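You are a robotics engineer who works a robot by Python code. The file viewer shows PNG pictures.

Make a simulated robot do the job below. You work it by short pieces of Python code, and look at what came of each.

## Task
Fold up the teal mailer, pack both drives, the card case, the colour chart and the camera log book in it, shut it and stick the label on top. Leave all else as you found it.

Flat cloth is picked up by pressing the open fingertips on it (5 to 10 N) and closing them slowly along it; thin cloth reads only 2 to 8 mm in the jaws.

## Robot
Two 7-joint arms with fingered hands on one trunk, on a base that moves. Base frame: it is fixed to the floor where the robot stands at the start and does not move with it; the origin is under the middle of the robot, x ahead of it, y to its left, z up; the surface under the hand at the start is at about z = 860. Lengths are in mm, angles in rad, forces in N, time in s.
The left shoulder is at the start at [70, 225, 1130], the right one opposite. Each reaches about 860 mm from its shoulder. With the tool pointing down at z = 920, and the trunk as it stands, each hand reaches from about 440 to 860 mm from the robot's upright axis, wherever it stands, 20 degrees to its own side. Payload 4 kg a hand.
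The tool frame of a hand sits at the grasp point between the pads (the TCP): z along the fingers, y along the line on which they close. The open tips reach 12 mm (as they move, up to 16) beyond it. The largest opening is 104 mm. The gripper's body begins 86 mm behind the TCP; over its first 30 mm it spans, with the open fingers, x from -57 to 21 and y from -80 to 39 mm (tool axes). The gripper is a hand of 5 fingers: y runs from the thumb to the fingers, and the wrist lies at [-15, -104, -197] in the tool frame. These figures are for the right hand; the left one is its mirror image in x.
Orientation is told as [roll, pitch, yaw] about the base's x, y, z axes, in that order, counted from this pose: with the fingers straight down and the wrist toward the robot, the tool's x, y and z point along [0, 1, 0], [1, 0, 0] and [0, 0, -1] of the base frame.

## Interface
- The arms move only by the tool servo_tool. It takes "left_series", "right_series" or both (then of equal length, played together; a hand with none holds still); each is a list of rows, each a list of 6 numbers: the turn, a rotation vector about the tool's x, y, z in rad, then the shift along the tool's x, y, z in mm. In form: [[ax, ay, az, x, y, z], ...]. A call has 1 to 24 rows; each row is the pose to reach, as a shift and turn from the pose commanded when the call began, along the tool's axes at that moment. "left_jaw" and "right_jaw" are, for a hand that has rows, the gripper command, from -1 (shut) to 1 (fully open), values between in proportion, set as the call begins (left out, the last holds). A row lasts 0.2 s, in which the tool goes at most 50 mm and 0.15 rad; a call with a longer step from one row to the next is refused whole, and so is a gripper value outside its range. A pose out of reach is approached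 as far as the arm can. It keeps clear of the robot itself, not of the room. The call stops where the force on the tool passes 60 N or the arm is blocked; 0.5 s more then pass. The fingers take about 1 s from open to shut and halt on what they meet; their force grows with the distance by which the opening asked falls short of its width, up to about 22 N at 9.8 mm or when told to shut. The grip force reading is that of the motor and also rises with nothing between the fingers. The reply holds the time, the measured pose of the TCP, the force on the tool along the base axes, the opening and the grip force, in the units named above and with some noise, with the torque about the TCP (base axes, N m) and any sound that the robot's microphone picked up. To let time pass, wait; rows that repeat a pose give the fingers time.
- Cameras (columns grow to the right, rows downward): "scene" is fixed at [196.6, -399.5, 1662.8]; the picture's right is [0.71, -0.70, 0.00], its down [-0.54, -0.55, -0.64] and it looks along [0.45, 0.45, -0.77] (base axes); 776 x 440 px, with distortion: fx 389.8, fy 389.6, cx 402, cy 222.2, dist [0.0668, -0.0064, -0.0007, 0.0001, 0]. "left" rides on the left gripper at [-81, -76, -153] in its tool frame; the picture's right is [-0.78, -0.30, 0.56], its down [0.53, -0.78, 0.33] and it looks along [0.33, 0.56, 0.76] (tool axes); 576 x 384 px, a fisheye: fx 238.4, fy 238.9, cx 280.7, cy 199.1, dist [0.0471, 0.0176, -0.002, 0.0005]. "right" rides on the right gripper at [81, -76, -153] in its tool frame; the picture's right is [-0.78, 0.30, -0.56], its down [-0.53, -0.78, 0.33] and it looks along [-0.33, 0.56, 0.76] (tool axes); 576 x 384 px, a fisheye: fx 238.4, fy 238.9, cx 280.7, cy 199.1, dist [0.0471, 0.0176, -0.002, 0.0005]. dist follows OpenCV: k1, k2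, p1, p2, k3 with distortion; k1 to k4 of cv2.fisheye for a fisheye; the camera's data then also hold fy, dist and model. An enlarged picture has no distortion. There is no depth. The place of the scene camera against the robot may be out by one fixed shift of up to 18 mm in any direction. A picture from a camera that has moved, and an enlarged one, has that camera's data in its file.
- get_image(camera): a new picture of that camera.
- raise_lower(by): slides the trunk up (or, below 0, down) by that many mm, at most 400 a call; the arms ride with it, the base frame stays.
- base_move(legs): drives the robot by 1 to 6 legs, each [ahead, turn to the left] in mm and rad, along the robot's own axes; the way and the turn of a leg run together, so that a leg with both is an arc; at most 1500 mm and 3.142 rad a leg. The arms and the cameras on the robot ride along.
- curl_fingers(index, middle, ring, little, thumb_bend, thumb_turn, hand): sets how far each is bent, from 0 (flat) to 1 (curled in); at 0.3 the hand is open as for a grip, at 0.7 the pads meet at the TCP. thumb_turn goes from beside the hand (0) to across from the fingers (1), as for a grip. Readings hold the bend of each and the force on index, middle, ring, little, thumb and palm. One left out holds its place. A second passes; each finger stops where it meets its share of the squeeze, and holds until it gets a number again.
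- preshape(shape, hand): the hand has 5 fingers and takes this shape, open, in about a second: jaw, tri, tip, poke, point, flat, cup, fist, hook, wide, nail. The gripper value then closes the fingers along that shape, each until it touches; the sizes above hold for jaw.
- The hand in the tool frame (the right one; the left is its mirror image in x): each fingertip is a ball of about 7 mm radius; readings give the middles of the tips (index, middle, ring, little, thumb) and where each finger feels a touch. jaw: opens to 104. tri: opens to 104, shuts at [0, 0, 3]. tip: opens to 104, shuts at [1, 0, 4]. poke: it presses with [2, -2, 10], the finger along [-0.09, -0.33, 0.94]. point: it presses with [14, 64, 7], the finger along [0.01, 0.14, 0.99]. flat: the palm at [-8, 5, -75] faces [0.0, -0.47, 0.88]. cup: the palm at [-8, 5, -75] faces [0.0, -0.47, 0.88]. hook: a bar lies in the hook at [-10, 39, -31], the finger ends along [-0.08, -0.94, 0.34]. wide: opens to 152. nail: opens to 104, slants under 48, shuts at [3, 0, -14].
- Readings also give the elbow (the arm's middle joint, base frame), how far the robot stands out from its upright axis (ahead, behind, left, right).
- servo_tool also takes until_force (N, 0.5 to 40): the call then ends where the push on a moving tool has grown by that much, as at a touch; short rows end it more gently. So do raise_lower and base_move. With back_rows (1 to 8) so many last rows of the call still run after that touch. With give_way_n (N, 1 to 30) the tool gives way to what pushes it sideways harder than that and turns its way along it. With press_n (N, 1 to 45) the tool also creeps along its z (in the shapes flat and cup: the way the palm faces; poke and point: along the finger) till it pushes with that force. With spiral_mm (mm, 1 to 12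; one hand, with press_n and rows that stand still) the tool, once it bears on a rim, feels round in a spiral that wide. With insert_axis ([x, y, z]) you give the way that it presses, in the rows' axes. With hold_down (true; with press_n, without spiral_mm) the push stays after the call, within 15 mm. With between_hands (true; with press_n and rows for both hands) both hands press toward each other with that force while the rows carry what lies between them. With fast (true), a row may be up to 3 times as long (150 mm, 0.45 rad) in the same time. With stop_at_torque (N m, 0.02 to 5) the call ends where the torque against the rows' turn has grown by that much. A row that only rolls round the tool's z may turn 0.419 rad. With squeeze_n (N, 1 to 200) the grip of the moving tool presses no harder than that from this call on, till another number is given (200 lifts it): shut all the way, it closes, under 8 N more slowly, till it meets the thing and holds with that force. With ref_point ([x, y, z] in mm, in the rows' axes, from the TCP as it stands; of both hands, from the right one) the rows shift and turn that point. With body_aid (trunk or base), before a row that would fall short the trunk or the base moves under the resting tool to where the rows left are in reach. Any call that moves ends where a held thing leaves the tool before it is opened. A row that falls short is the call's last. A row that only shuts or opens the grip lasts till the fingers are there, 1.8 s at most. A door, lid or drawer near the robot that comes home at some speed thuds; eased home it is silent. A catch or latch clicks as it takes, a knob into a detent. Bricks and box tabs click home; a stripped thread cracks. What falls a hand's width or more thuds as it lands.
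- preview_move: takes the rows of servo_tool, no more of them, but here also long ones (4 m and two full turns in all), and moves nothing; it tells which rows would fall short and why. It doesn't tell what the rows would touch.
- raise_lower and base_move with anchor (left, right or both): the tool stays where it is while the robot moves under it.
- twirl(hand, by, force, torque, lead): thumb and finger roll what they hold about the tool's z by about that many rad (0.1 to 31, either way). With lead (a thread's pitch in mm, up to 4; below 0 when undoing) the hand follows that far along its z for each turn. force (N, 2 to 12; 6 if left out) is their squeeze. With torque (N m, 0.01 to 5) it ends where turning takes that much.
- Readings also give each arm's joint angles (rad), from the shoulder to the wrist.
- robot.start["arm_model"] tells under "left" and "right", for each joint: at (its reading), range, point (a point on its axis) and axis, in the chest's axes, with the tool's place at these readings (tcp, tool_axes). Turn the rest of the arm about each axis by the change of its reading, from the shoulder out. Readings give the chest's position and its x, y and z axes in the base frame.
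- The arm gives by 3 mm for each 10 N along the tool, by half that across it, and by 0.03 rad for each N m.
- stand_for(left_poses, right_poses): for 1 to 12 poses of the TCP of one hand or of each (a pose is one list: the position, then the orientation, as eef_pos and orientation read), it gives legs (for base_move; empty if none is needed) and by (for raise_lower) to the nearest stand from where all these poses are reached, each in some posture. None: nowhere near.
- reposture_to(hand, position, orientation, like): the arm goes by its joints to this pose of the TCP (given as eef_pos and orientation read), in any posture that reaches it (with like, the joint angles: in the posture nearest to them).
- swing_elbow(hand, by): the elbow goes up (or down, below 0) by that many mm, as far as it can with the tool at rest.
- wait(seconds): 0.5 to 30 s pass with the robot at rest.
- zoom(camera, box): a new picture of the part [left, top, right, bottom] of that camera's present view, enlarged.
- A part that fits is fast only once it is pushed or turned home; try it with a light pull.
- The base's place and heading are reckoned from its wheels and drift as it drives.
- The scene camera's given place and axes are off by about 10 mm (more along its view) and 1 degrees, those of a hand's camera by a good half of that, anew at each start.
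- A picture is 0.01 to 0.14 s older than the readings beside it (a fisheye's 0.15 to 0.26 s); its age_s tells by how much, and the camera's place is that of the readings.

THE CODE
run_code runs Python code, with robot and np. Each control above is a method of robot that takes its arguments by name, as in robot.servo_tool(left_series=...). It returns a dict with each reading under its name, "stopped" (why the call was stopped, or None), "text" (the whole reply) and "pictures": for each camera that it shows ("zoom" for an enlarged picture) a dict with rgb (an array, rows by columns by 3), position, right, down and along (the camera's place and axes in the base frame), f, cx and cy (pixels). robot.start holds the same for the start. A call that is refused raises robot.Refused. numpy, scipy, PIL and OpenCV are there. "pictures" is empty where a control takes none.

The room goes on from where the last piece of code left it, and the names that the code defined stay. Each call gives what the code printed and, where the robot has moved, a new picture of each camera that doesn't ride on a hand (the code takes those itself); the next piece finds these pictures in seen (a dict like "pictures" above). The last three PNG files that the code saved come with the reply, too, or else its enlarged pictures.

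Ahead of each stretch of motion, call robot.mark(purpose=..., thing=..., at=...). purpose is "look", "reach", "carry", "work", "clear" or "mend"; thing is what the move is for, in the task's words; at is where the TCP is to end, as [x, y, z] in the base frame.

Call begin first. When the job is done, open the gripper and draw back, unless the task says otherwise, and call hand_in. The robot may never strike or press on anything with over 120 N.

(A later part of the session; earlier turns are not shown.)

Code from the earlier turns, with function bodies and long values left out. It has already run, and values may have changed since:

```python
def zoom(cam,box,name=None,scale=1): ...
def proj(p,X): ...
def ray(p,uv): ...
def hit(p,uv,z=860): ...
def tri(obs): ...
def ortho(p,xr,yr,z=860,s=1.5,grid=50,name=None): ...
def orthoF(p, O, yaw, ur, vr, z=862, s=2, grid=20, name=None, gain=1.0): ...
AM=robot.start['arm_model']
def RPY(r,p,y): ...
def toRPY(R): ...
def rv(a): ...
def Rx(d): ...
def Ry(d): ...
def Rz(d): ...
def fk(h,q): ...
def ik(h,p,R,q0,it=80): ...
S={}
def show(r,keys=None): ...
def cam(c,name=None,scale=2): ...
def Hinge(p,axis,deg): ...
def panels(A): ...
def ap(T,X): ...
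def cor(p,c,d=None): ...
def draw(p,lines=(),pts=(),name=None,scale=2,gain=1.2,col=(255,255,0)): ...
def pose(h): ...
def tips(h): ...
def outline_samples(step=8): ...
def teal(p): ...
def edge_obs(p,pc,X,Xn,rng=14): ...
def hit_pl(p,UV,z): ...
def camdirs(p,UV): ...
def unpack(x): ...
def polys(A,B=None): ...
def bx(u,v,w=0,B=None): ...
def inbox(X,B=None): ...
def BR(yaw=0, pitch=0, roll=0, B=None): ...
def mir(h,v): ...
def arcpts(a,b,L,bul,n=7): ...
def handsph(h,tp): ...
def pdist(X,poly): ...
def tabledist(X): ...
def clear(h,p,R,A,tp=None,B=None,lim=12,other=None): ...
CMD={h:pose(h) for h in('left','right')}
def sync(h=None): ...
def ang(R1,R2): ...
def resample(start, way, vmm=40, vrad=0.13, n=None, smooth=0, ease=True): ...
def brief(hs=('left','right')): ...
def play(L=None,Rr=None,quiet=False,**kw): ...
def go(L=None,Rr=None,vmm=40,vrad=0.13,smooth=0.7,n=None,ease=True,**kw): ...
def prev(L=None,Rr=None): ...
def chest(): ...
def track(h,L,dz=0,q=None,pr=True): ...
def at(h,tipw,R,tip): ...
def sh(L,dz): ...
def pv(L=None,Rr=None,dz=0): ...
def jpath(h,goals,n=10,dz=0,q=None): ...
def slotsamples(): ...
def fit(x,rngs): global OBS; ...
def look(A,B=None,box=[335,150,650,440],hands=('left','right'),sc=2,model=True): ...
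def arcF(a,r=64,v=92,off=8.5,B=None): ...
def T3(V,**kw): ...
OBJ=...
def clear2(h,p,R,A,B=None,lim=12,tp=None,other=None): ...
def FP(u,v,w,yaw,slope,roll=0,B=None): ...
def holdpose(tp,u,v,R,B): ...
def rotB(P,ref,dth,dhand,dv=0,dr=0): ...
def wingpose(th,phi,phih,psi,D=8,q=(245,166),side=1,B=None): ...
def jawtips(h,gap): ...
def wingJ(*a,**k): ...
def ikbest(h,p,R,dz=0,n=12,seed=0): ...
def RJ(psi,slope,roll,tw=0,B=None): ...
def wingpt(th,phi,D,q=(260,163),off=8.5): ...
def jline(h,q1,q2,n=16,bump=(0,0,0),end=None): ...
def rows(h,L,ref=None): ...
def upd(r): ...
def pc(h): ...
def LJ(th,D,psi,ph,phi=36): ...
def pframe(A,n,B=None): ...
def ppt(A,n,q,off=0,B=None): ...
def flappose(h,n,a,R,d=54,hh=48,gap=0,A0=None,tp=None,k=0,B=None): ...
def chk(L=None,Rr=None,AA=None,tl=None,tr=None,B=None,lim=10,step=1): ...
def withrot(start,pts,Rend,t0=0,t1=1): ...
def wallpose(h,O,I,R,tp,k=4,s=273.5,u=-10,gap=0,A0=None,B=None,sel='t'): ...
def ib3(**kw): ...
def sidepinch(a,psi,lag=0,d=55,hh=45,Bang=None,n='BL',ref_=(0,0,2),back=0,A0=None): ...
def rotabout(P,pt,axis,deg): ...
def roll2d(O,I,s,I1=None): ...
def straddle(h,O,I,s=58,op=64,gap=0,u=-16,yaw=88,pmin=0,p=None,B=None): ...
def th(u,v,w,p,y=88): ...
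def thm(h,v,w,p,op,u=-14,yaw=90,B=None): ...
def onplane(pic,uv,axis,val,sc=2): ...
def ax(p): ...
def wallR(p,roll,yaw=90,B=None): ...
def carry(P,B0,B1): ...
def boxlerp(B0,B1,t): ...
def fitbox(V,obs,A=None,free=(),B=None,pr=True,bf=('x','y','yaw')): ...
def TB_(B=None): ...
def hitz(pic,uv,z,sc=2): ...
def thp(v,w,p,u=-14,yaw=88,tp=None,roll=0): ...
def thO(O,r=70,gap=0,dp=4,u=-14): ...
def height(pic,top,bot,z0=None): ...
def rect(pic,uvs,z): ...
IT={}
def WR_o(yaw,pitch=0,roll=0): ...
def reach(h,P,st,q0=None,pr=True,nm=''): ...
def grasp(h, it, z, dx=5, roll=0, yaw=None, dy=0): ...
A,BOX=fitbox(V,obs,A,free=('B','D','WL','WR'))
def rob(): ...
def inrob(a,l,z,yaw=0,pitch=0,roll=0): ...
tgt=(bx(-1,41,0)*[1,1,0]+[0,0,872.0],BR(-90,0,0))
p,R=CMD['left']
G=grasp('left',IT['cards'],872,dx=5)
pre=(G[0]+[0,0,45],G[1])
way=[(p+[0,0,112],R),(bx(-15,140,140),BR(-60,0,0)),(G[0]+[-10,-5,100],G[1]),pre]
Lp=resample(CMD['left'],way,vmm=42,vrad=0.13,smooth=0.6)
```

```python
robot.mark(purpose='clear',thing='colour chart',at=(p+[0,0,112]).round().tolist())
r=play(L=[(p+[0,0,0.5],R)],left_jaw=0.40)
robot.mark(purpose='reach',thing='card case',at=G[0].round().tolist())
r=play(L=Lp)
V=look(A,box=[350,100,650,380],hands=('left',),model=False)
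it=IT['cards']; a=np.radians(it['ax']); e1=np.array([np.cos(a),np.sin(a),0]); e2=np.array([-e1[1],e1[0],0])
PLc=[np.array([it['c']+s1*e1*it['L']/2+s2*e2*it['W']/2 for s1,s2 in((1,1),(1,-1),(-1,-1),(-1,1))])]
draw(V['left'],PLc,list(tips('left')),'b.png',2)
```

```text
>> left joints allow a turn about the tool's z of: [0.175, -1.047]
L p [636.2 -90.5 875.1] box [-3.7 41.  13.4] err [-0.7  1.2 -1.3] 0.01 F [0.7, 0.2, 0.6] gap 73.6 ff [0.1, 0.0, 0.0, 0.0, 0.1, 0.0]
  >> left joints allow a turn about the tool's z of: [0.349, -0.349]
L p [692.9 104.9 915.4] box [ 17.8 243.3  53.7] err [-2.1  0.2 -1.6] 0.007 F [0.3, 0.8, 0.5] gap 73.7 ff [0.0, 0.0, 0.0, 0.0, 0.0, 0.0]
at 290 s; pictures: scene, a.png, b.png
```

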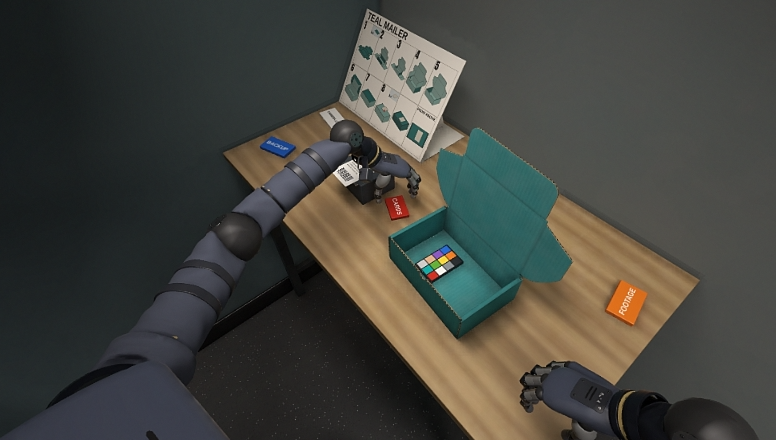

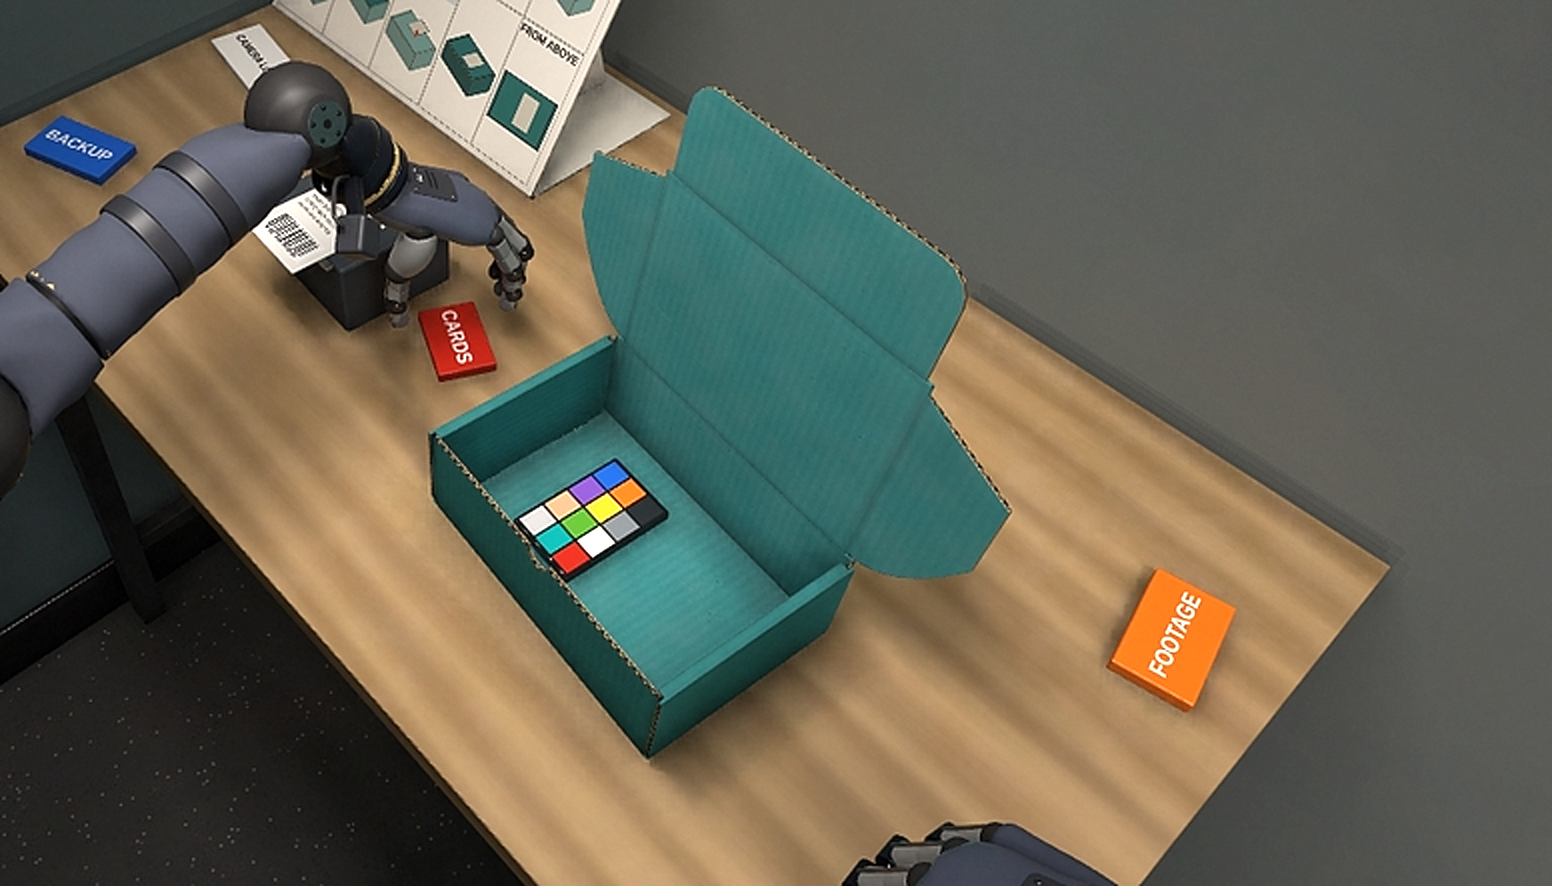

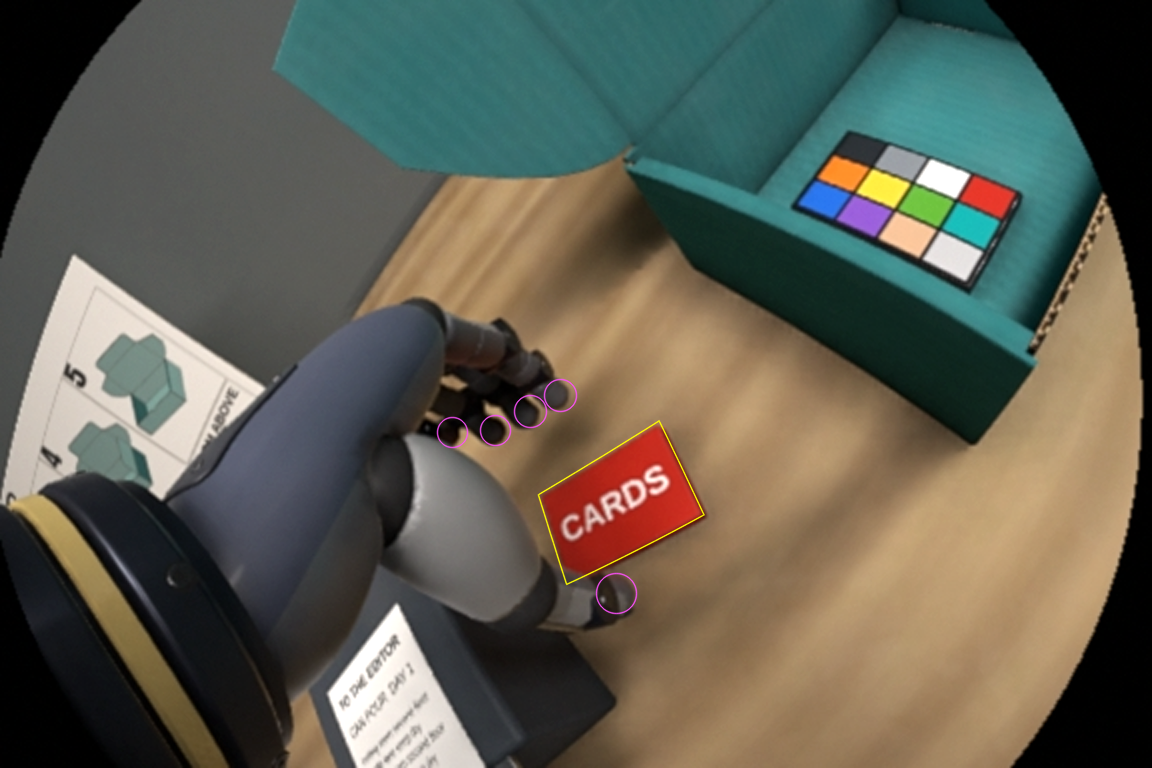

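```python
G=grasp('left',IT['cards'],874.5,dx=5); G=(G[0]+[1.5,0,0],G[1])
r=play(L=[(G[0]+[0,0,22],G[1]),(G[0]+[0,0,6],G[1])],quiet=True)
r=play(L=[G],until_force=3)
r=play(L=[CMD['left']],left_jaw=-1,squeeze_n=9)
print(tips('left').round(1))
```

```text
>> left joints allow a turn about the tool's z of: [0.175, -0.349]
  >> left joints allow a turn about the tool's z of: [0.175, -0.349]
L p [694.2 106.2 873.6] box [ 18.9 244.8  11.9] err [-2.3  1.5 -0.9] 0.006 F [-0.7, 0.5, 0.1] gap 73.7 ff [0.1, 0.1, 0.0, 0.1, 0.0, 0.0]
  >> left_mean force: [0.1, 0.11, 0.05] | left_touch: [[-6.3, 23.3, 3.6], [11.3, 21.6, 2.2], [27.5, 21.6, 2.0], -, [-0.8, -27.8, 2.9]] | right_mean force: [-0.01, 0.02, -0.16] | left joints allow a turn about the tool's z of: [0.175, -0.349]
L p [694.4 106.1 873.8] box [ 19.1 244.8  12.1] err [-2.1  1.4 -0.7] 0.008 F [-0.4, 0.2, 0.0] gap 44.2 ff [4.8, 2.3, 1.7, 0.1, 8.8, 0.1]
[[715.5  86.1 869.7]
 [724.7 101.3 870.3]
 [731.5 116.7 873.4]
 [737.8 129.9 886.4]
 [666.1 121.9 871. ]]
at 293 s; pictures: scene
```

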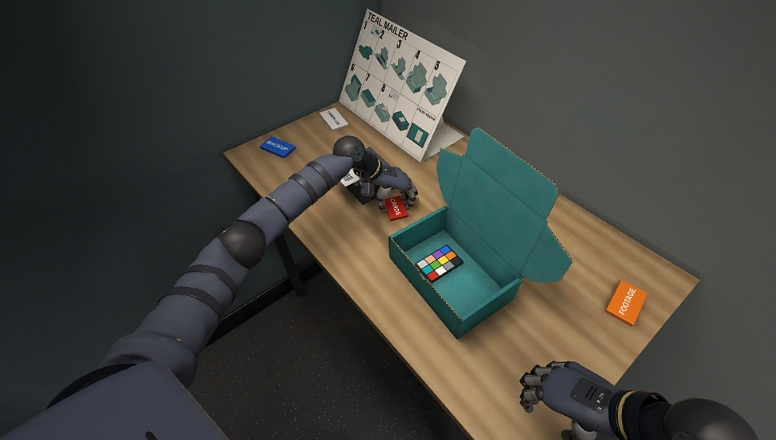

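```python
p,R=CMD['left']
T1=(bx(-5,-45,0)*[1,1,0]+[0,0,881],BR(-90,0,0))
way=[(p+[-5,-5,100],R),(bx(-15,130,138),BR(-60,0,0)),(bx(-8,-20,128),BR(-88,0,0)),(T1[0]+[0,0,70],T1[1]),T1]
Lp=resample(CMD['left'],way,vmm=40,vrad=0.13,smooth=0.6)
print(len(Lp)); print([inbox(x[0]).round().tolist() for x in Lp])
chk(L=Lp,tl=jawtips('left',66),lim=15)
pv(L=Lp)
q=track('left',Lp[::2]+[T1])
```

```text
16
[[21.0, 243.0, 32.0], [19.0, 240.0, 71.0], [17.0, 235.0, 102.0], [12.0, 220.0, 116.0], [6.0, 201.0, 122.0], [0.0, 181.0, 126.0], [-5.0, 162.0, 131.0], [-11.0, 141.0, 135.0], [-14.0, 114.0, 136.0], [-13.0, 77.0, 134.0], [-11.0, 38.0, 132.0], [-9.0, 1.0, 127.0], [-7.0, -28.0, 109.0], [-5.0, -42.0, 77.0], [-5.0, -45.0, 39.0], [-5.0, -45.0, 19.0]]
0 [('L', [21.0, 243.0, 32.0], {'cards': ('mT', 17)})]
14 [('L', [-5.0, -45.0, 39.0], {'FR': ('m5', 14), 'BR': ('m5', 12), 'OR': ('m4', 14), 'SR': ('m4', 8), 'IR': ('m4', 8)})]
15 [('L', [-5.0, -45.0, 19.0], {'base': ('mT', 7), 'FR': ('m4', 13), 'BR': ('m4', 11), 'OR': ('m4', 14), 'SR': ('m3', 13), 'IR': ('m4', 8), 'table': ('mT', 9)})]
every row is in reach
  q [ 1.39  0.61 -1.29  0.8  -1.43  1.04  2.5 ] e 0 0.00 margin 0.50 elbow [ 348.  397. 1091.] wrist [ 657.  364. 1091.]
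  q [ 1.55  0.64 -1.42  0.86 -1.33  1.11  2.55] e 0 0.00 margin 0.45 elbow [ 346.  406. 1134.] wrist [ 652.  360. 1162.]
  q [ 1.59  0.64 -1.45  0.9  -1.21  1.19  2.39] e 0 0.00 margin 0.61 elbow [ 347.  405. 1146.] wrist [ 649.  344. 1181.]
  q [ 1.62  0.61 -1.47  0.93 -1.11  1.29  2.21] e 0 0.00 margin 0.72 elbow [ 351.  398. 1152.] wrist [ 650.  321. 1190.]
  q [ 1.63  0.56 -1.49  0.95 -1.03  1.38  2.06] e 0 0.00 margin 0.63 elbow [ 360.  382. 1157.] wrist [ 651.  281. 1195.]
  q [ 1.64  0.43 -1.52  0.96 -0.97  1.42  1.95] e 0 0.00 margin 0.58 elbow [ 377.  345. 1159.] wrist [ 653.  206. 1191.]
  q [ 1.61  0.3  -1.53  0.93 -0.95  1.44  1.85] e 0 0.00 margin 0.56 elbow [ 391.  302. 1150.] wrist [ 652.  135. 1169.]
  q [ 1.48  0.26 -1.53  0.92 -1.02  1.37  1.78] e 0 0.00 margin 0.64 elbow [ 393.  290. 1110.] wrist [ 650.  117. 1098.]
  q [ 1.45  0.25 -1.52  0.9  -1.04  1.36  1.76] e 0 0.00 margin 0.65 elbow [ 392.  288. 1098.] wrist [ 650.  117. 1078.]
at 293 s; pictures: scene
```

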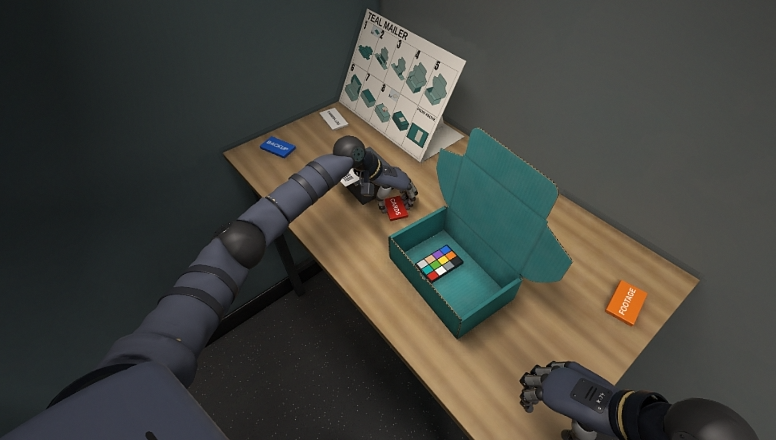

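```python
T1=(bx(-4,-42,0)*[1,1,0]+[0,0,884],BR(-90,0,0))
way=[(p+[-5,-5,100],R),(bx(-15,130,138),BR(-60,0,0)),(bx(-8,-20,128),BR(-88,0,0)),(T1[0]+[0,0,70],T1[1]),T1]
Lp=resample(CMD['left'],way,vmm=40,vrad=0.13,smooth=0.6)
robot.mark(purpose='carry',thing='card case',at=(T1[0]-[0,0,8]).round().tolist())
r=play(L=Lp)
if not r['stopped']:
    r=play(L=[(T1[0]-[0,0,d],T1[1]) for d in(4,8,11)],until_force=2.5)
V=look(A,box=[350,100,650,380],hands=('left',),model=False)
```

```text
>> left_touch: [[-6.4, 22.7, 4.2], [11.9, 22.1, 4.4], [26.7, 21.7, 4.3], -, [-1.7, -26.9, 3.0]] | left joints allow a turn about the tool's z of: [0.524, -0.873]
L p [ 621.4 -172.4  882.2] box [ -3.9 -42.2  20.5] err [ 0.  -0.2 -1.8] 0.009 F [-0.7, -0.1, -0.2] gap 42.4 ff [5.1, 2.5, 0.8, 0.1, 8.4, 0.0]
  >> left_touch: [[-5.5, 23.0, 3.5], [11.5, 22.1, 3.0], [27.5, 20.9, 3.5], -, [-1.1, -27.8, 2.1]] | left joints allow a turn about the tool's z of: [0.524, -0.873] | stopped in row 3 (left hand): the force on the tool changed by as much as was asked; the commanded pose now lies on the row's line, as far along as the tool got
STOPPED: stopped in row 3 (left hand): the force on the tool changed by as much as was asked; the commanded pose now lies on the row's line, as far along as the tool got
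L p [ 620.4 -170.8  876.9] box [ -5.2 -40.8  15.2] err [0. 0. 0.] 0.0 F [-1.0, 0.0, -0.1] gap 42.5 ff [4.8, 2.7, 1.5, 0.0, 8.8, 0.0]
at 298 s; pictures: scene, a.png, b.png
```

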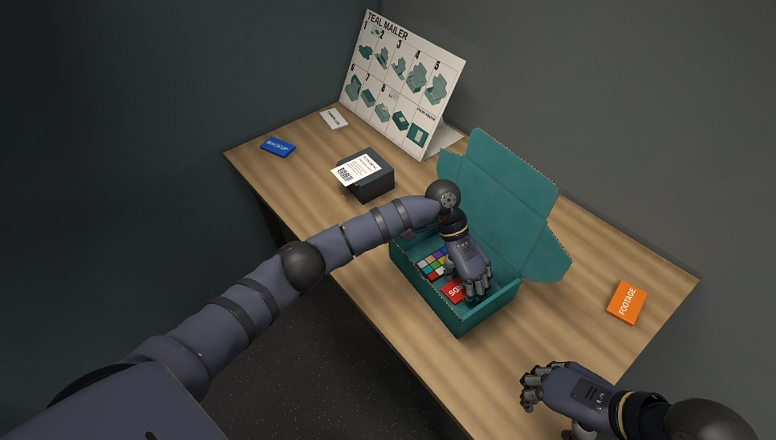

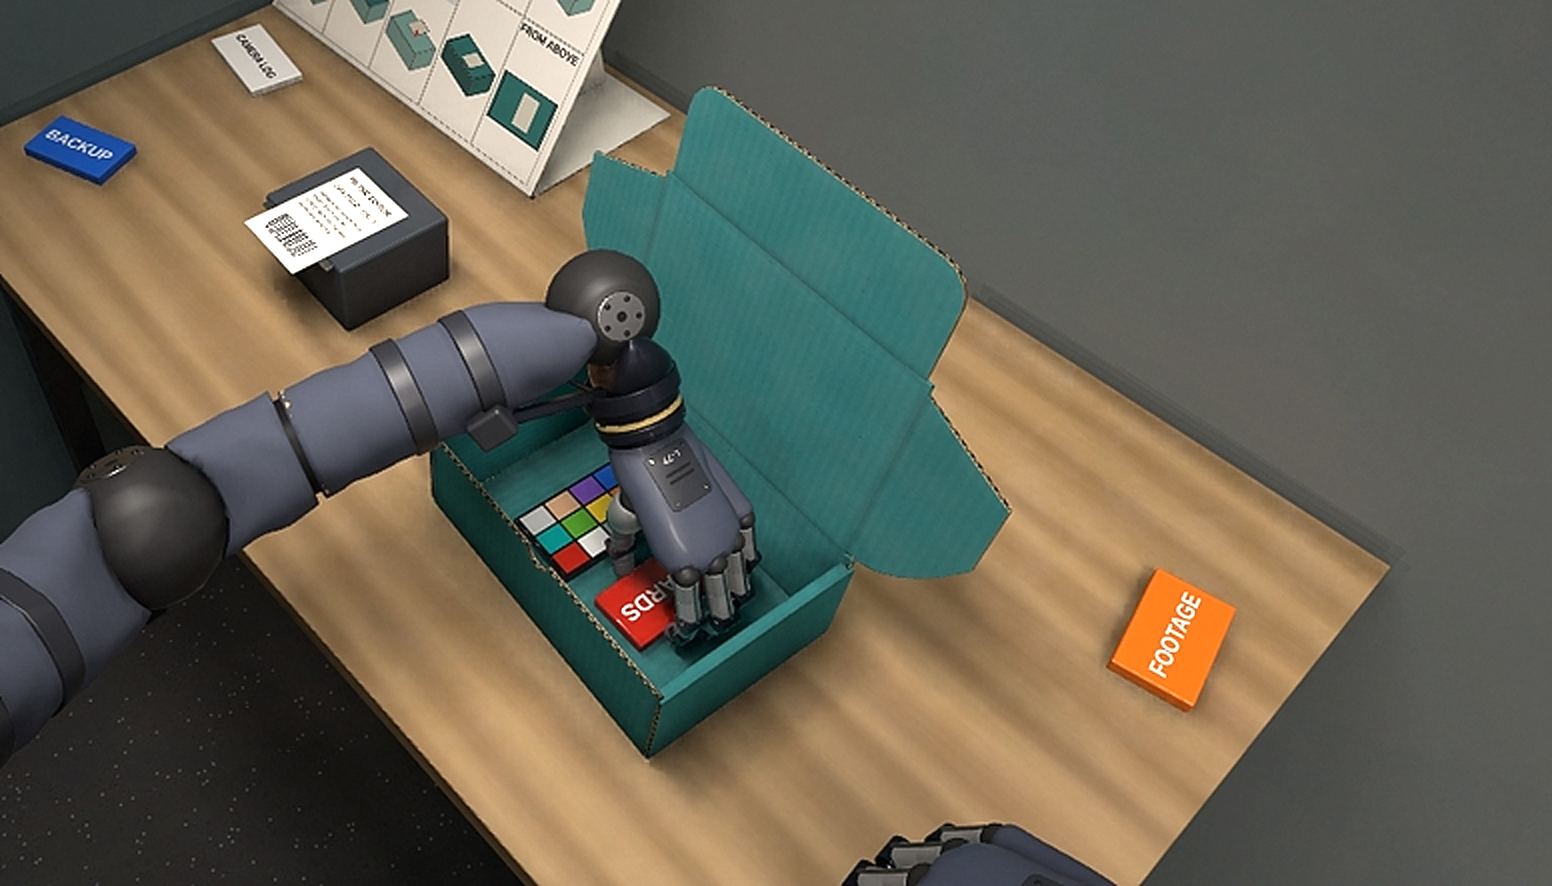

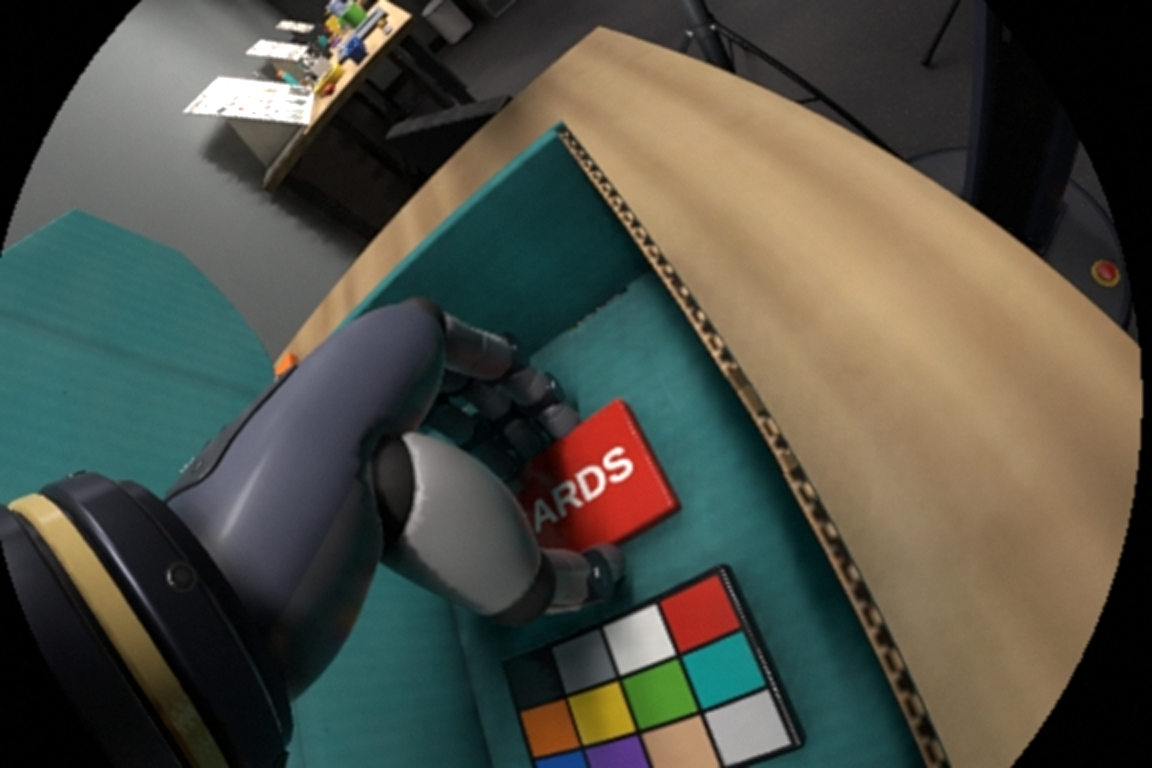

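```python
def armsph(h,q,tp=None,zc=1130):
    p,R,pts,_=fk(h,np.array(q)); C,Rr,N=handsph(h,tp if tp is not None else S[h+'_fingertips']); X=list(C@R.T+p); Rr=list(Rr); N=list(N)
    for t in np.linspace(0,1,6): X.append(pts[1]*(1-t)+pts[3]*t); Rr.append(55); N.append('up')
    for t in np.linspace(0,1,6): X.append(pts[3]*(1-t)+pts[5]*t); Rr.append(60 if t==0 else 48); N.append('elbow' if t==0 else 'fore')
    return np.array(X)+[0,0,zc],np.array(Rr),N
def legpath(st,legs,n=14):
    x,y,h=st; out=[(x,y,h)]
    for a,t in legs:
        for i in range(n):
            x+=a/n*np.cos(np.radians(h+t/n/2)); y+=a/n*np.sin(np.radians(h+t/n/2)); h+=t/n; out.append((x,y,h))
    return out
def drivechk(path,SP,AA=None):
    PL=dict(polys(AA or A)); PL={k:PL[k] for k in('F','B','D','T','WL','WR','SL','SR')}; PL.update({k:v for k,v in OBJ.items() if k!='cards'})
    res={}
    for h,(X,Rr,N) in SP.items():
        W=np.concatenate([X@Rz(s[2]).T+[s[0],s[1],0] for s in path]); RR=np.tile(Rr,len(path))
        for k,pl in PL.items():
            d=pdist(W,pl)-RR; i=d.argmin()
            if h not in res or d[i]<res[h][0]: res[h]=(round(float(d[i])),k,N[i%len(N)],i//len(N))
    return res
from scipy.optimize import least_squares
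o,hd=rob(); st=(o[0],o[1],hd); print(st,chest()[0])
Lpark=inrob(410,330,1015,-30)
qL,_,_=reach('left',Lpark,(st[0],st[1],st[2],0),q0=np.array(S['left_joint angles']))
SP={'left':armsph('left',qL),'right':armsph('right',S['right_joint angles'])}
S1=(240,-75,-9)
for pk in(60,70,80,90,100,110):
  for a3 in(0,40,80):
    def f(x):
        e=legpath(st,[(x[0],pk-hd),(x[1],S1[2]-pk),(a3,0)],40)[-1]; return [e[0]-S1[0],e[1]-S1[1]]
    x=least_squares(f,[100,100]).x
    legs=[(x[0],pk-hd),(x[1],S1[2]-pk),(a3,0)]
    print(pk,a3,x.round(),drivechk(legpath(st,legs),SP))
```

```text
(np.float64(35.7), np.float64(-311.3), np.float64(11.058085446024888)) [  35.9 -312.3 1137.1]
 l q [ 0.06  2.48 -0.34  2.23 -0.29  0.36  2.36] e 0 0.00 m 0.09 elbow [  24.  128. 1386.] wrist [ 281.  139. 1212.]
60 0 [ 742. -449.] {'left': (71, 'label', 'mT', np.int64(26)), 'right': (-54, 'T', 'up', np.int64(11))}
60 40 [ 876. -620.] {'left': (71, 'label', 'mT', np.int64(26)), 'right': (-53, 'T', 'up', np.int64(9))}
60 80 [1010. -792.] {'left': (71, 'label', 'mT', np.int64(26)), 'right': (-36, 'T', 'up', np.int64(8))}
70 0 [ 600. -292.] {'left': (71, 'label', 'mT', np.int64(26)), 'right': (-48, 'T', 'up', np.int64(19))}
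70 40 [ 753. -481.] {'left': (71, 'label', 'mT', np.int64(26)), 'right': (-50, 'T', 'up', np.int64(21))}
70 80 [ 905. -670.] {'left': (71, 'label', 'mT', np.int64(26)), 'right': (-53, 'T', 'up', np.int64(9))}
80 0 [ 450. -126.] {'left': (71, 'label', 'mT', np.int64(26)), 'right': (-55, 'T', 'up', np.int64(18))}
80 40 [ 621. -333.] {'left': (71, 'label', 'mT', np.int64(27)), 'right': (-51, 'T', 'up', np.int64(10))}
80 80 [ 792. -540.] {'left': (71, 'label', 'mT', np.int64(27)), 'right': (-54, 'T', 'up', np.int64(19))}
90 0 [292.  49.] {'left': (71, 'label', 'mT', np.int64(27)), 'right': (-53, 'D', 'elbow', np.int64(12))}
90 40 [ 482. -176.] {'left': (71, 'label', 'mT', np.int64(27)), 'right': (-46, 'T', 'fore', np.int64(8))}
90 80 [ 671. -401.] {'left': (71, 'label', 'mT', np.int64(27)), 'right': (-54, 'D', 'up', np.int64(21))}
100 0 [127. 233.] {'left': (71, 'label', 'mT', np.int64(27)), 'right': (-16, 'WR', 'elbow', np.int64(20))}
100 40 [334. -10.] {'left': (71, 'label', 'mT', np.int64(27)), 'right': (-60, 'WL', 'elbow', np.int64(11))}
100 80 [ 541. -252.] {'left': (71, 'label', 'mT', np.int64(27)), 'right': (-46, 'T', 'fore', np.int64(6))}
110 0 [-48. 426.] {'left': (71, 'label', 'mT', np.int64(27)), 'right': (18, 'WR', 'l7', np.int64(28))}
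110 40 [177. 167.] {'left': (71, 'label', 'mT', np.int64(27)), 'right': (-22, 'WR', 'elbow', np.int64(7))}
110 80 [402. -92.] {'left': (72, 'printer', 'mT', np.int64(28)), 'right': (-54, 'WR', 'elbow', np.int64(22))}
at 298 s; pictures: none, as the robot has not moved
```

```python
Lpark=inrob(450,300,1015,-45)
qL,_,_=reach('left',Lpark,(st[0],st[1],st[2],0),q0=np.array(S['left_joint angles']))
SP={'left':armsph('left',qL),'right':armsph('right',S['right_joint angles'])}
for S1 in((235,-70,-9),):
 for pk in(75,85,95):
  for a0 in(0,60):
   for rad in(60,110,160):
    arc=rad*np.radians(pk-S1[2])
    mk=lambda x:[(a0,pk-hd),(x[0],0),(arc,S1[2]-pk),(x[1],0)]
    def f(x):
        e=legpath(st,mk(x),40)[-1]; return [e[0]-S1[0],e[1]-S1[1]]
    x=least_squares(f,[100,100]).x
    print(pk,a0,rad,x.round(),drivechk(legpath(st,mk(x)),SP))
```

```text
l q [ 1.31  1.41 -1.01  2.06 -1.38  1.22  2.96] e 2 0.04 m 0.04 elbow [  67.  253. 1123.] wrist [ 342.  140. 1212.]
75 0 60 [217.  77.] {'left': (71, 'label', 'mT', np.int64(41)), 'right': (13, 'D', 'elbow', np.int64(31))}
75 0 110 [172.  32.] {'left': (71, 'label', 'iT', np.int64(40)), 'right': (11, 'WR', 'elbow', np.int64(32))}
75 0 160 [127. -13.] {'left': (71, 'label', 'iT', np.int64(40)), 'right': (7, 'WR', 'elbow', np.int64(32))}
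75 60 60 [172.  46.] {'left': (71, 'label', 'iT', np.int64(40)), 'right': (-17, 'D', 'elbow', np.int64(31))}
75 60 110 [127.   1.] {'left': (71, 'label', 'iT', np.int64(40)), 'right': (-19, 'WR', 'elbow', np.int64(32))}
75 60 160 [ 82. -44.] {'left': (70, 'WL', 'i3', np.int64(44)), 'right': (-23, 'WR', 'elbow', np.int64(32))}
85 0 60 [206. 114.] {'left': (72, 'label', 'mT', np.int64(41)), 'right': (23, 'WR', 'l7', np.int64(56))}
85 0 110 [152.  60.] {'left': (71, 'label', 'iT', np.int64(41)), 'right': (23, 'WR', 'l7', np.int64(56))}
85 0 160 [99.  6.] {'left': (71, 'label', 'iT', np.int64(40)), 'right': (23, 'WR', 'l7', np.int64(56))}
85 60 60 [159.  80.] {'left': (71, 'label', 'iT', np.int64(41)), 'right': (7, 'WR', 'elbow', np.int64(10))}
85 60 110 [105.  26.] {'left': (71, 'label', 'iT', np.int64(40)), 'right': (6, 'WR', 'elbow', np.int64(33))}
85 60 160 [ 52. -27.] {'left': (71, 'WL', 'i4', np.int64(42)), 'right': (-7, 'WR', 'elbow', np.int64(33))}
95 0 60 [201. 149.] {'left': (72, 'label', 'tT', np.int64(47)), 'right': (23, 'WR', 'l7', np.int64(56))}
95 0 110 [137.  85.] {'left': (71, 'label', 'iT', np.int64(41)), 'right': (23, 'WR', 'l7', np.int64(56))}
95 0 160 [73. 21.] {'left': (71, 'label', 'iT', np.int64(41)), 'right': (23, 'WR', 'l7', np.int64(56))}
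95 60 60 [151. 112.] {'left': (72, 'label', 'tT', np.int64(44)), 'right': (10, 'WR', 'elbow', np.int64(9))}
95 60 110 [87. 48.] {'left': (71, 'label', 'iT', np.int64(41)), 'right': (10, 'WR', 'elbow', np.int64(9))}
95 60 160 [ 23. -16.] {'left': (71, 'label', 'iT', np.int64(40)), 'right': (4, 'WR', 'elbow', np.int64(34))}
at 298 s; pictures: none, as the robot has not moved
```

```python
S1=(232,-70,-9); pk=88; rad=130; arc=rad*np.radians(pk-S1[2])
mk=lambda x:[(0,pk-hd),(x[0],0),(arc,S1[2]-pk),(x[1],0)]
x=least_squares(lambda x:np.array(legpath(st,mk(x),40)[-1][:2])-S1[:2],[100,100]).x; legs=mk(x); print(legs)
Lpark=inrob(470,400,1010,-35)
qL,_,_=reach('left',Lpark,(st[0],st[1],st[2],0),q0=np.array(S['left_joint angles']))
SP={'left':armsph('left',qL),'right':armsph('right',S['right_joint angles'],zc=1137)}
pth=legpath(st,legs); print(drivechk(pth,SP),drivechk(pth[:40],SP))
s1=S1+(0,)
q=qL
for nm,P in(('backup',grasp('left',IT['backup'],874)),('mid',(np.array([640,250,1010.]),WR_o(-40))),('box',(bx(-4,41,130),BR(-90))),('box',(bx(-4,41,22),BR(-90))),('log',grasp('left',IT['log'],872)),('log up',grasp('left',IT['log'],990))):
    q,_,_=reach('left',P,s1,q0=q,nm=nm)
q=np.array(S['right_joint angles'])
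for nm,P in(('foot up',grasp('right',IT['footage'],950,yaw=97)),('foot',grasp('right',IT['footage'],874,yaw=97)),('box',(bx(-4,-41,130),BR(90))),('box',(bx(-4,-41,26),BR(90)))):
    q,_,_=reach('right',P,s1,q0=q,nm=nm)
```

```text
[(0, np.float64(76.94191455397511)), (np.float64(124.1084669481865), 0), (np.float64(220.08601867648494), -97), (np.float64(42.21997123537442), 0)]
 l q [ 0.99  1.51 -0.72  1.86 -1.35  1.21  2.86] e 0 0.00 m 0.14 elbow [  32.  252. 1125.] wrist [ 331.  227. 1207.]
{'left': (67, 'label', 'iT', np.int64(42)), 'right': (27, 'WR', 'l7', np.int64(56))} {'left': (155, 'label', 'i7', np.int64(39)), 'right': (40, 'WR', 'elbow', np.int64(10))}
backup l q [ 0.23  2.21 -1.26  1.81  0.57  0.12  1.57] e 0 0.00 m 0.35 elbow [ 344.  419. 1309.] wrist [ 513.  526. 1071.]
mid l q [ 0.28  2.5  -0.66  2.26 -0.15  0.47  2.02] e 0 0.00 m 0.07 elbow [ 314.  356. 1381.] wrist [ 570.  329. 1207.]
box l q [-0.78  2.53  0.82  2.07 -0.52  0.57  2.28] e 11 0.05 m 0.04 elbow [ 567.  286. 1318.] wrist [ 673.   23. 1191.]
box l q [-1.    2.53  0.7   2.07 -0.66  0.31  2.23] e 27 0.12 m 0.04 elbow [ 603.  281. 1266.] wrist [ 679.   41. 1084.]
log l q [-0.89  2.   -0.05  0.9   0.05  0.73  1.89] e 0 0.00 m 0.26 elbow [ 500.  420. 1200.] wrist [ 733.  579. 1069.]
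log up l q [-0.55  2.09 -0.22  0.9  -0.11  0.9   2.08] e 0 0.00 m 0.48 elbow [ 480.  411. 1255.] wrist [ 733.  579. 1187.]
foot up r q [ 1.47  0.35 -0.76  0.37  1.44 -1.91 -1.77] e 15 0.02 m 0.10 elbow [ 561. -451. 1113.] wrist [ 856. -539. 1151.]
foot r q [ 1.34  0.34 -0.68  0.37  1.34 -1.82 -1.84] e 18 0.02 m 0.18 elbow [ 557. -448. 1073.] wrist [ 855. -538. 1077.]
box r q [ 1.36  0.7  -1.13  2.08  1.71 -1.28 -0.2 ] e 0 0.00 m 0.43 elbow [ 491. -540. 1084.] wrist [ 618. -277. 1189.]
box r q [ 1.12  0.72 -1.19  2.09  1.49 -1.17 -0.29] e 0 0.00 m 0.42 elbow [ 468. -542. 1023.] wrist [ 618. -277. 1085.]
at 298 s; pictures: none, as the robot has not moved
```

```python
S1=(236,-95,-9); pk=88; rad=130; arc=rad*np.radians(pk-S1[2])
x=least_squares(lambda x:np.array(legpath(st,mk(x),40)[-1][:2])-S1[:2],[100,100]).x; legs=mk(x); print(legs)
pth=legpath(st,legs); print(drivechk(pth,SP),drivechk(pth[:40],SP))
s1=S1+(0,)
print(np.array(AM['left']['range']).T)
for yaw in(-90,-75):
  for nm,P in(('box',(bx(-4,41,130),BR(yaw))),('box',(bx(-4,41,22),BR(yaw)))):
    for q0 in([1.4,0.7,-1.2,2.0,-1.2,1.2,1.5],[1.4,0.7,-1.2,2.0,1.7,-1.2,-1.2]):
        q,_,_=reach('left',P,s1,q0=np.array(q0),nm=nm)
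for nm,P in(('backup',grasp('left',IT['backup'],874)),('log',grasp('left',IT['log'],872))):
    for q0 in([1.0,1.2,-1.0,1.5,-1.2,1.2,2.5],[1.4,0.7,-1.2,2.0,1.7,-1.2,-1.2]):
        q,_,_=reach('left',P,s1,q0=np.array(q0),nm=nm)
q=np.array(S['right_joint angles'])
for nm,P in(('foot up',grasp('right',IT['footage'],950,yaw=97,dx=10)),('foot',grasp('right',IT['footage'],874,yaw=97,dx=10)),('box',(bx(-4,-41,130),BR(90))),('box',(bx(-4,-41,26),BR(90)))):
    q,_,_=reach('right',P,s1,q0=q,nm=nm)
```

```text
[(0, np.float64(76.94191455397511)), (np.float64(99.86126129946084), 0), (np.float64(220.08601867648494), -97), (np.float64(47.12659519192598), 0)]
{'left': (67, 'label', 'iT', np.int64(41)), 'right': (28, 'WR', 'l6', np.int64(56))} {'left': (138, 'label', 'iT', np.int64(39)), 'right': (37, 'WR', 'elbow', np.int64(33))}
[[-1.15 -0.4  -2.57  0.03 -2.86 -2.01 -3.  ]
 [ 2.97  2.57  2.57  2.51  2.86  2.01  3.  ]]
box l q [ 1.75  0.85 -1.59  2.11 -1.17  1.01  2.75] e 0 0.00 m 0.25 elbow [ 603.  313. 1172.] wrist [ 669.   10. 1189.]
box l q [ 1.36  0.79 -1.12  2.11  1.78 -1.29 -0.3 ] e 0 0.00 m 0.40 elbow [ 613.  298. 1087.] wrist [ 669.   10. 1189.]
box l q [ 1.27  0.84 -1.39  2.12 -1.52  1.03  2.74] e 0 0.00 m 0.26 elbow [ 599.  312. 1065.] wrist [ 669.   10. 1081.]
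box l q [ 1.08  0.8  -1.16  2.12  1.55 -1.17 -0.4 ] e 0 0.00 m 0.40 elbow [ 590.  305. 1024.] wrist [ 669.   10. 1081.]
box l q [ 2.05  0.85 -1.91  2.21 -1.26  0.77  2.96] e 4 0.11 m 0.04 elbow [ 583.  317. 1231.] wrist [ 642.   15. 1189.]
box l q [ 1.39  0.83 -1.15  2.21  1.62 -1.22  0.03] e 0 0.00 m 0.30 elbow [ 606.  309. 1096.] wrist [ 642.   15. 1189.]
box l q [ 0.73  0.67 -0.77  2.22 -1.91  1.42  2.96] e 1 0.04 m 0.04 elbow [558. 279. 942.] wrist [ 642.   15. 1081.]
box l q [ 1.08  0.84 -1.19  2.22  1.34 -1.12 -0.05] e 0 0.00 m 0.30 elbow [ 583.  315. 1027.] wrist [ 642.   15. 1081.]
backup l q [ 0.21  2.19 -1.29  1.72  0.55  0.2   1.59] e 0 0.00 m 0.37 elbow [ 353.  397. 1304.] wrist [ 513.  526. 1071.]
backup l q [ 1.19  2.12 -1.61  1.72  1.72 -0.53  0.01] e 0 0.00 m 0.44 elbow [ 243.  427. 1188.] wrist [ 513.  526. 1071.]
log l q [ 1.04  1.36 -1.05  0.76 -1.15  1.03  2.27] e 0 0.00 m 0.72 elbow [ 467.  420. 1096.] wrist [ 733.  579. 1069.]
log l q [ 0.7   1.27 -0.39  0.76  1.64 -1.16 -0.84] e 0 0.00 m 0.72 elbow [ 470.  412. 1061.] wrist [ 733.  579. 1069.]
foot up r q [ 1.49  0.31 -0.83  0.33  1.5  -1.88 -1.76] e 0 0.00 m 0.12 elbow [ 571. -463. 1117.] wrist [ 870. -544. 1147.]
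foot r q [ 1.39  0.26 -0.72  0.23  1.36 -1.8  -1.89] e 0 0.00 m 0.20 elbow [ 574. -450. 1087.] wrist [ 870. -544. 1071.]
box r q [ 1.39  0.64 -1.16  2.09  1.67 -1.26 -0.13] e 0 0.00 m 0.43 elbow [ 511. -550. 1087.] wrist [ 618. -277. 1189.]
box r q [ 1.14  0.66 -1.23  2.09  1.44 -1.16 -0.21] e 0 0.00 m 0.42 elbow [ 488. -552. 1023.] wrist [ 618. -277. 1085.]
at 298 s; pictures: none, as the robot has not moved
```

```python
p,R=CMD['left']
Lp=resample((p,R),[(p+[0,0,118],R),(bx(-90,120,145),BR(-70)),Lpark],vmm=45,vrad=0.14,smooth=0.7)
chk(L=Lp,tl=jawtips('left',58),lim=12); pv(L=Lp)
robot.mark(purpose='clear',thing='card case',at=Lpark[0].round().tolist())
r=play(L=[(p+[0,0,0.5],R)],left_jaw=0.10)
r=play(L=Lp)
print(S['left_elbow'],S['left_joint angles'],S['chest position'])
SP={'left':armsph('left',S['left_joint angles'],zc=S['chest position'][2]),'right':armsph('right',S['right_joint angles'],zc=S['chest position'][2])}
print(drivechk(pth,SP),drivechk(pth[:40],SP))
V=look(A,box=[350,100,650,380],hands=(),model=True)
```

```text
every row is in reach
  >> left joints allow a turn about the tool's z of: [0.524, -0.873]
L p [ 620.7 -171.2  876.5] box [ -4.8 -41.1  14.8] err [ 0.3 -0.4 -0.9] 0.003 F [0.1, -0.3, 0.8] gap 57.5 ff [0.0, 0.1, 0.1, 0.1, 0.0, 0.0]
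  >> left joints allow a turn about the tool's z of: [5.934, 0.0]
L p [ 422.1  171.6 1010.8] box [-260.5  261.5  149.1] err [1.8 0.2 0.8] 0.001 F [-0.3, -0.3, -1.1] gap 57.5 ff [0.1, 0.1, 0.0, 0.0, 0.0, 0.0]
[30.5, 251.7, 1134.5] [0.963, 1.52, -0.719, 1.864, -1.354, 1.19, 2.859] [34.6, -310.6, 1136.2]
{'left': (67, 'label', 'iT', np.int64(41)), 'right': (28, 'WR', 'l6', np.int64(56))} {'left': (133, 'label', 'iT', np.int64(39)), 'right': (37, 'WR', 'elbow', np.int64(33))}
at 303 s; pictures: scene, a.png
```

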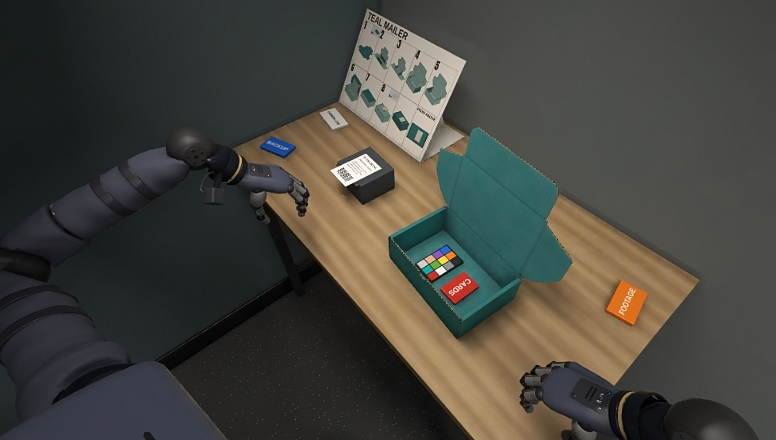

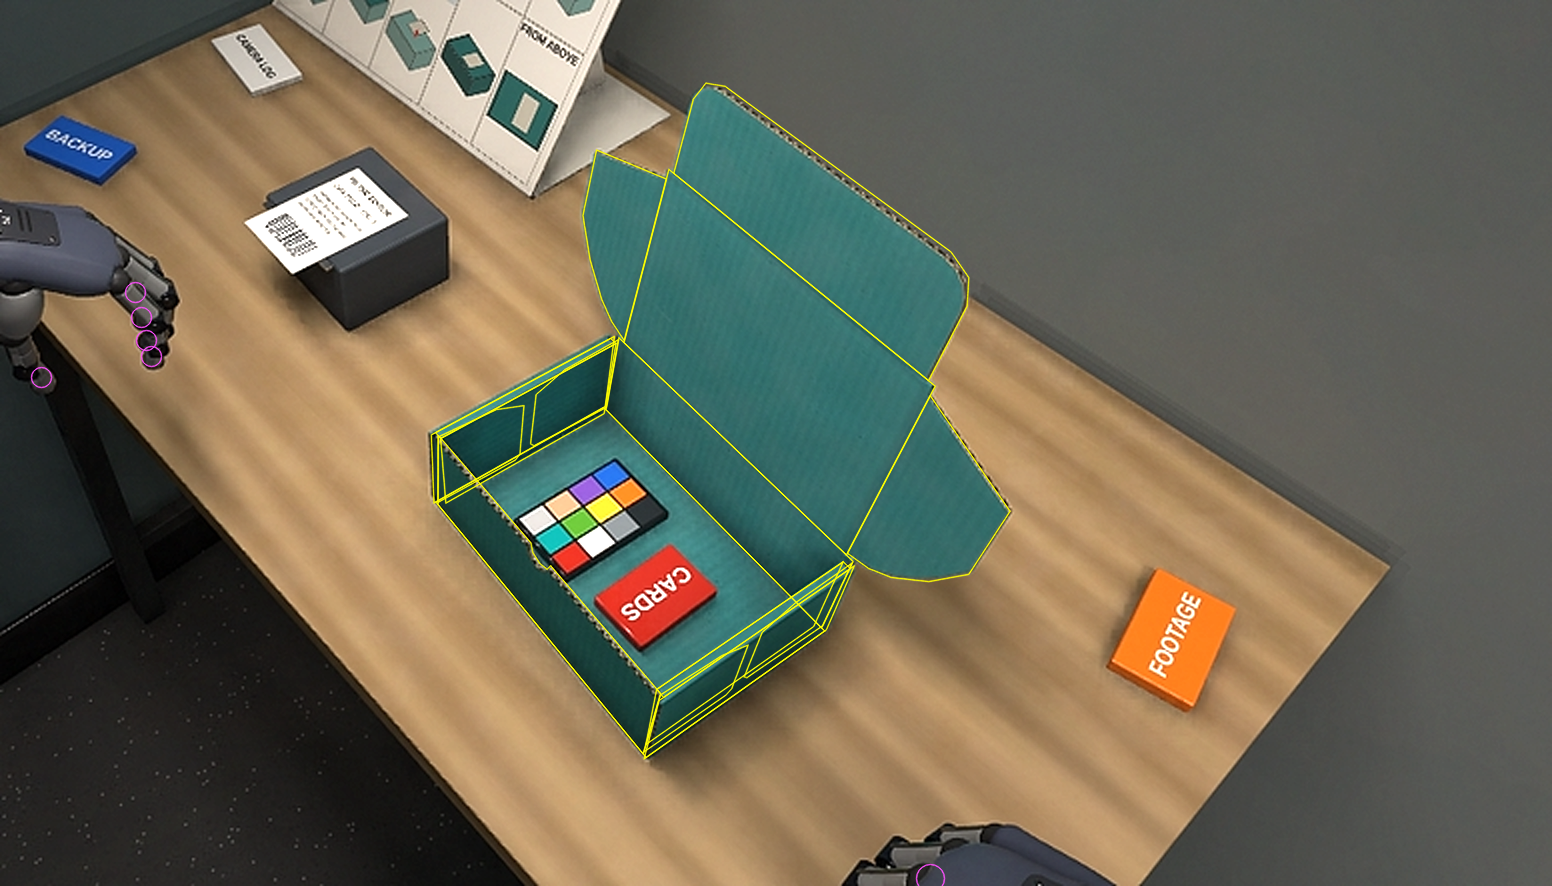

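```python
V0={'left':cam('left','b.png',2),'right':cam('right','c.png',2)}
SC0=cor(zoom('scene',[350,100,650,380]),'scene')
print(S['stands out'])
```

```text
[544.0, 270.0, 617.0, 602.0]
at 303 s; pictures: b.png, c.png
```

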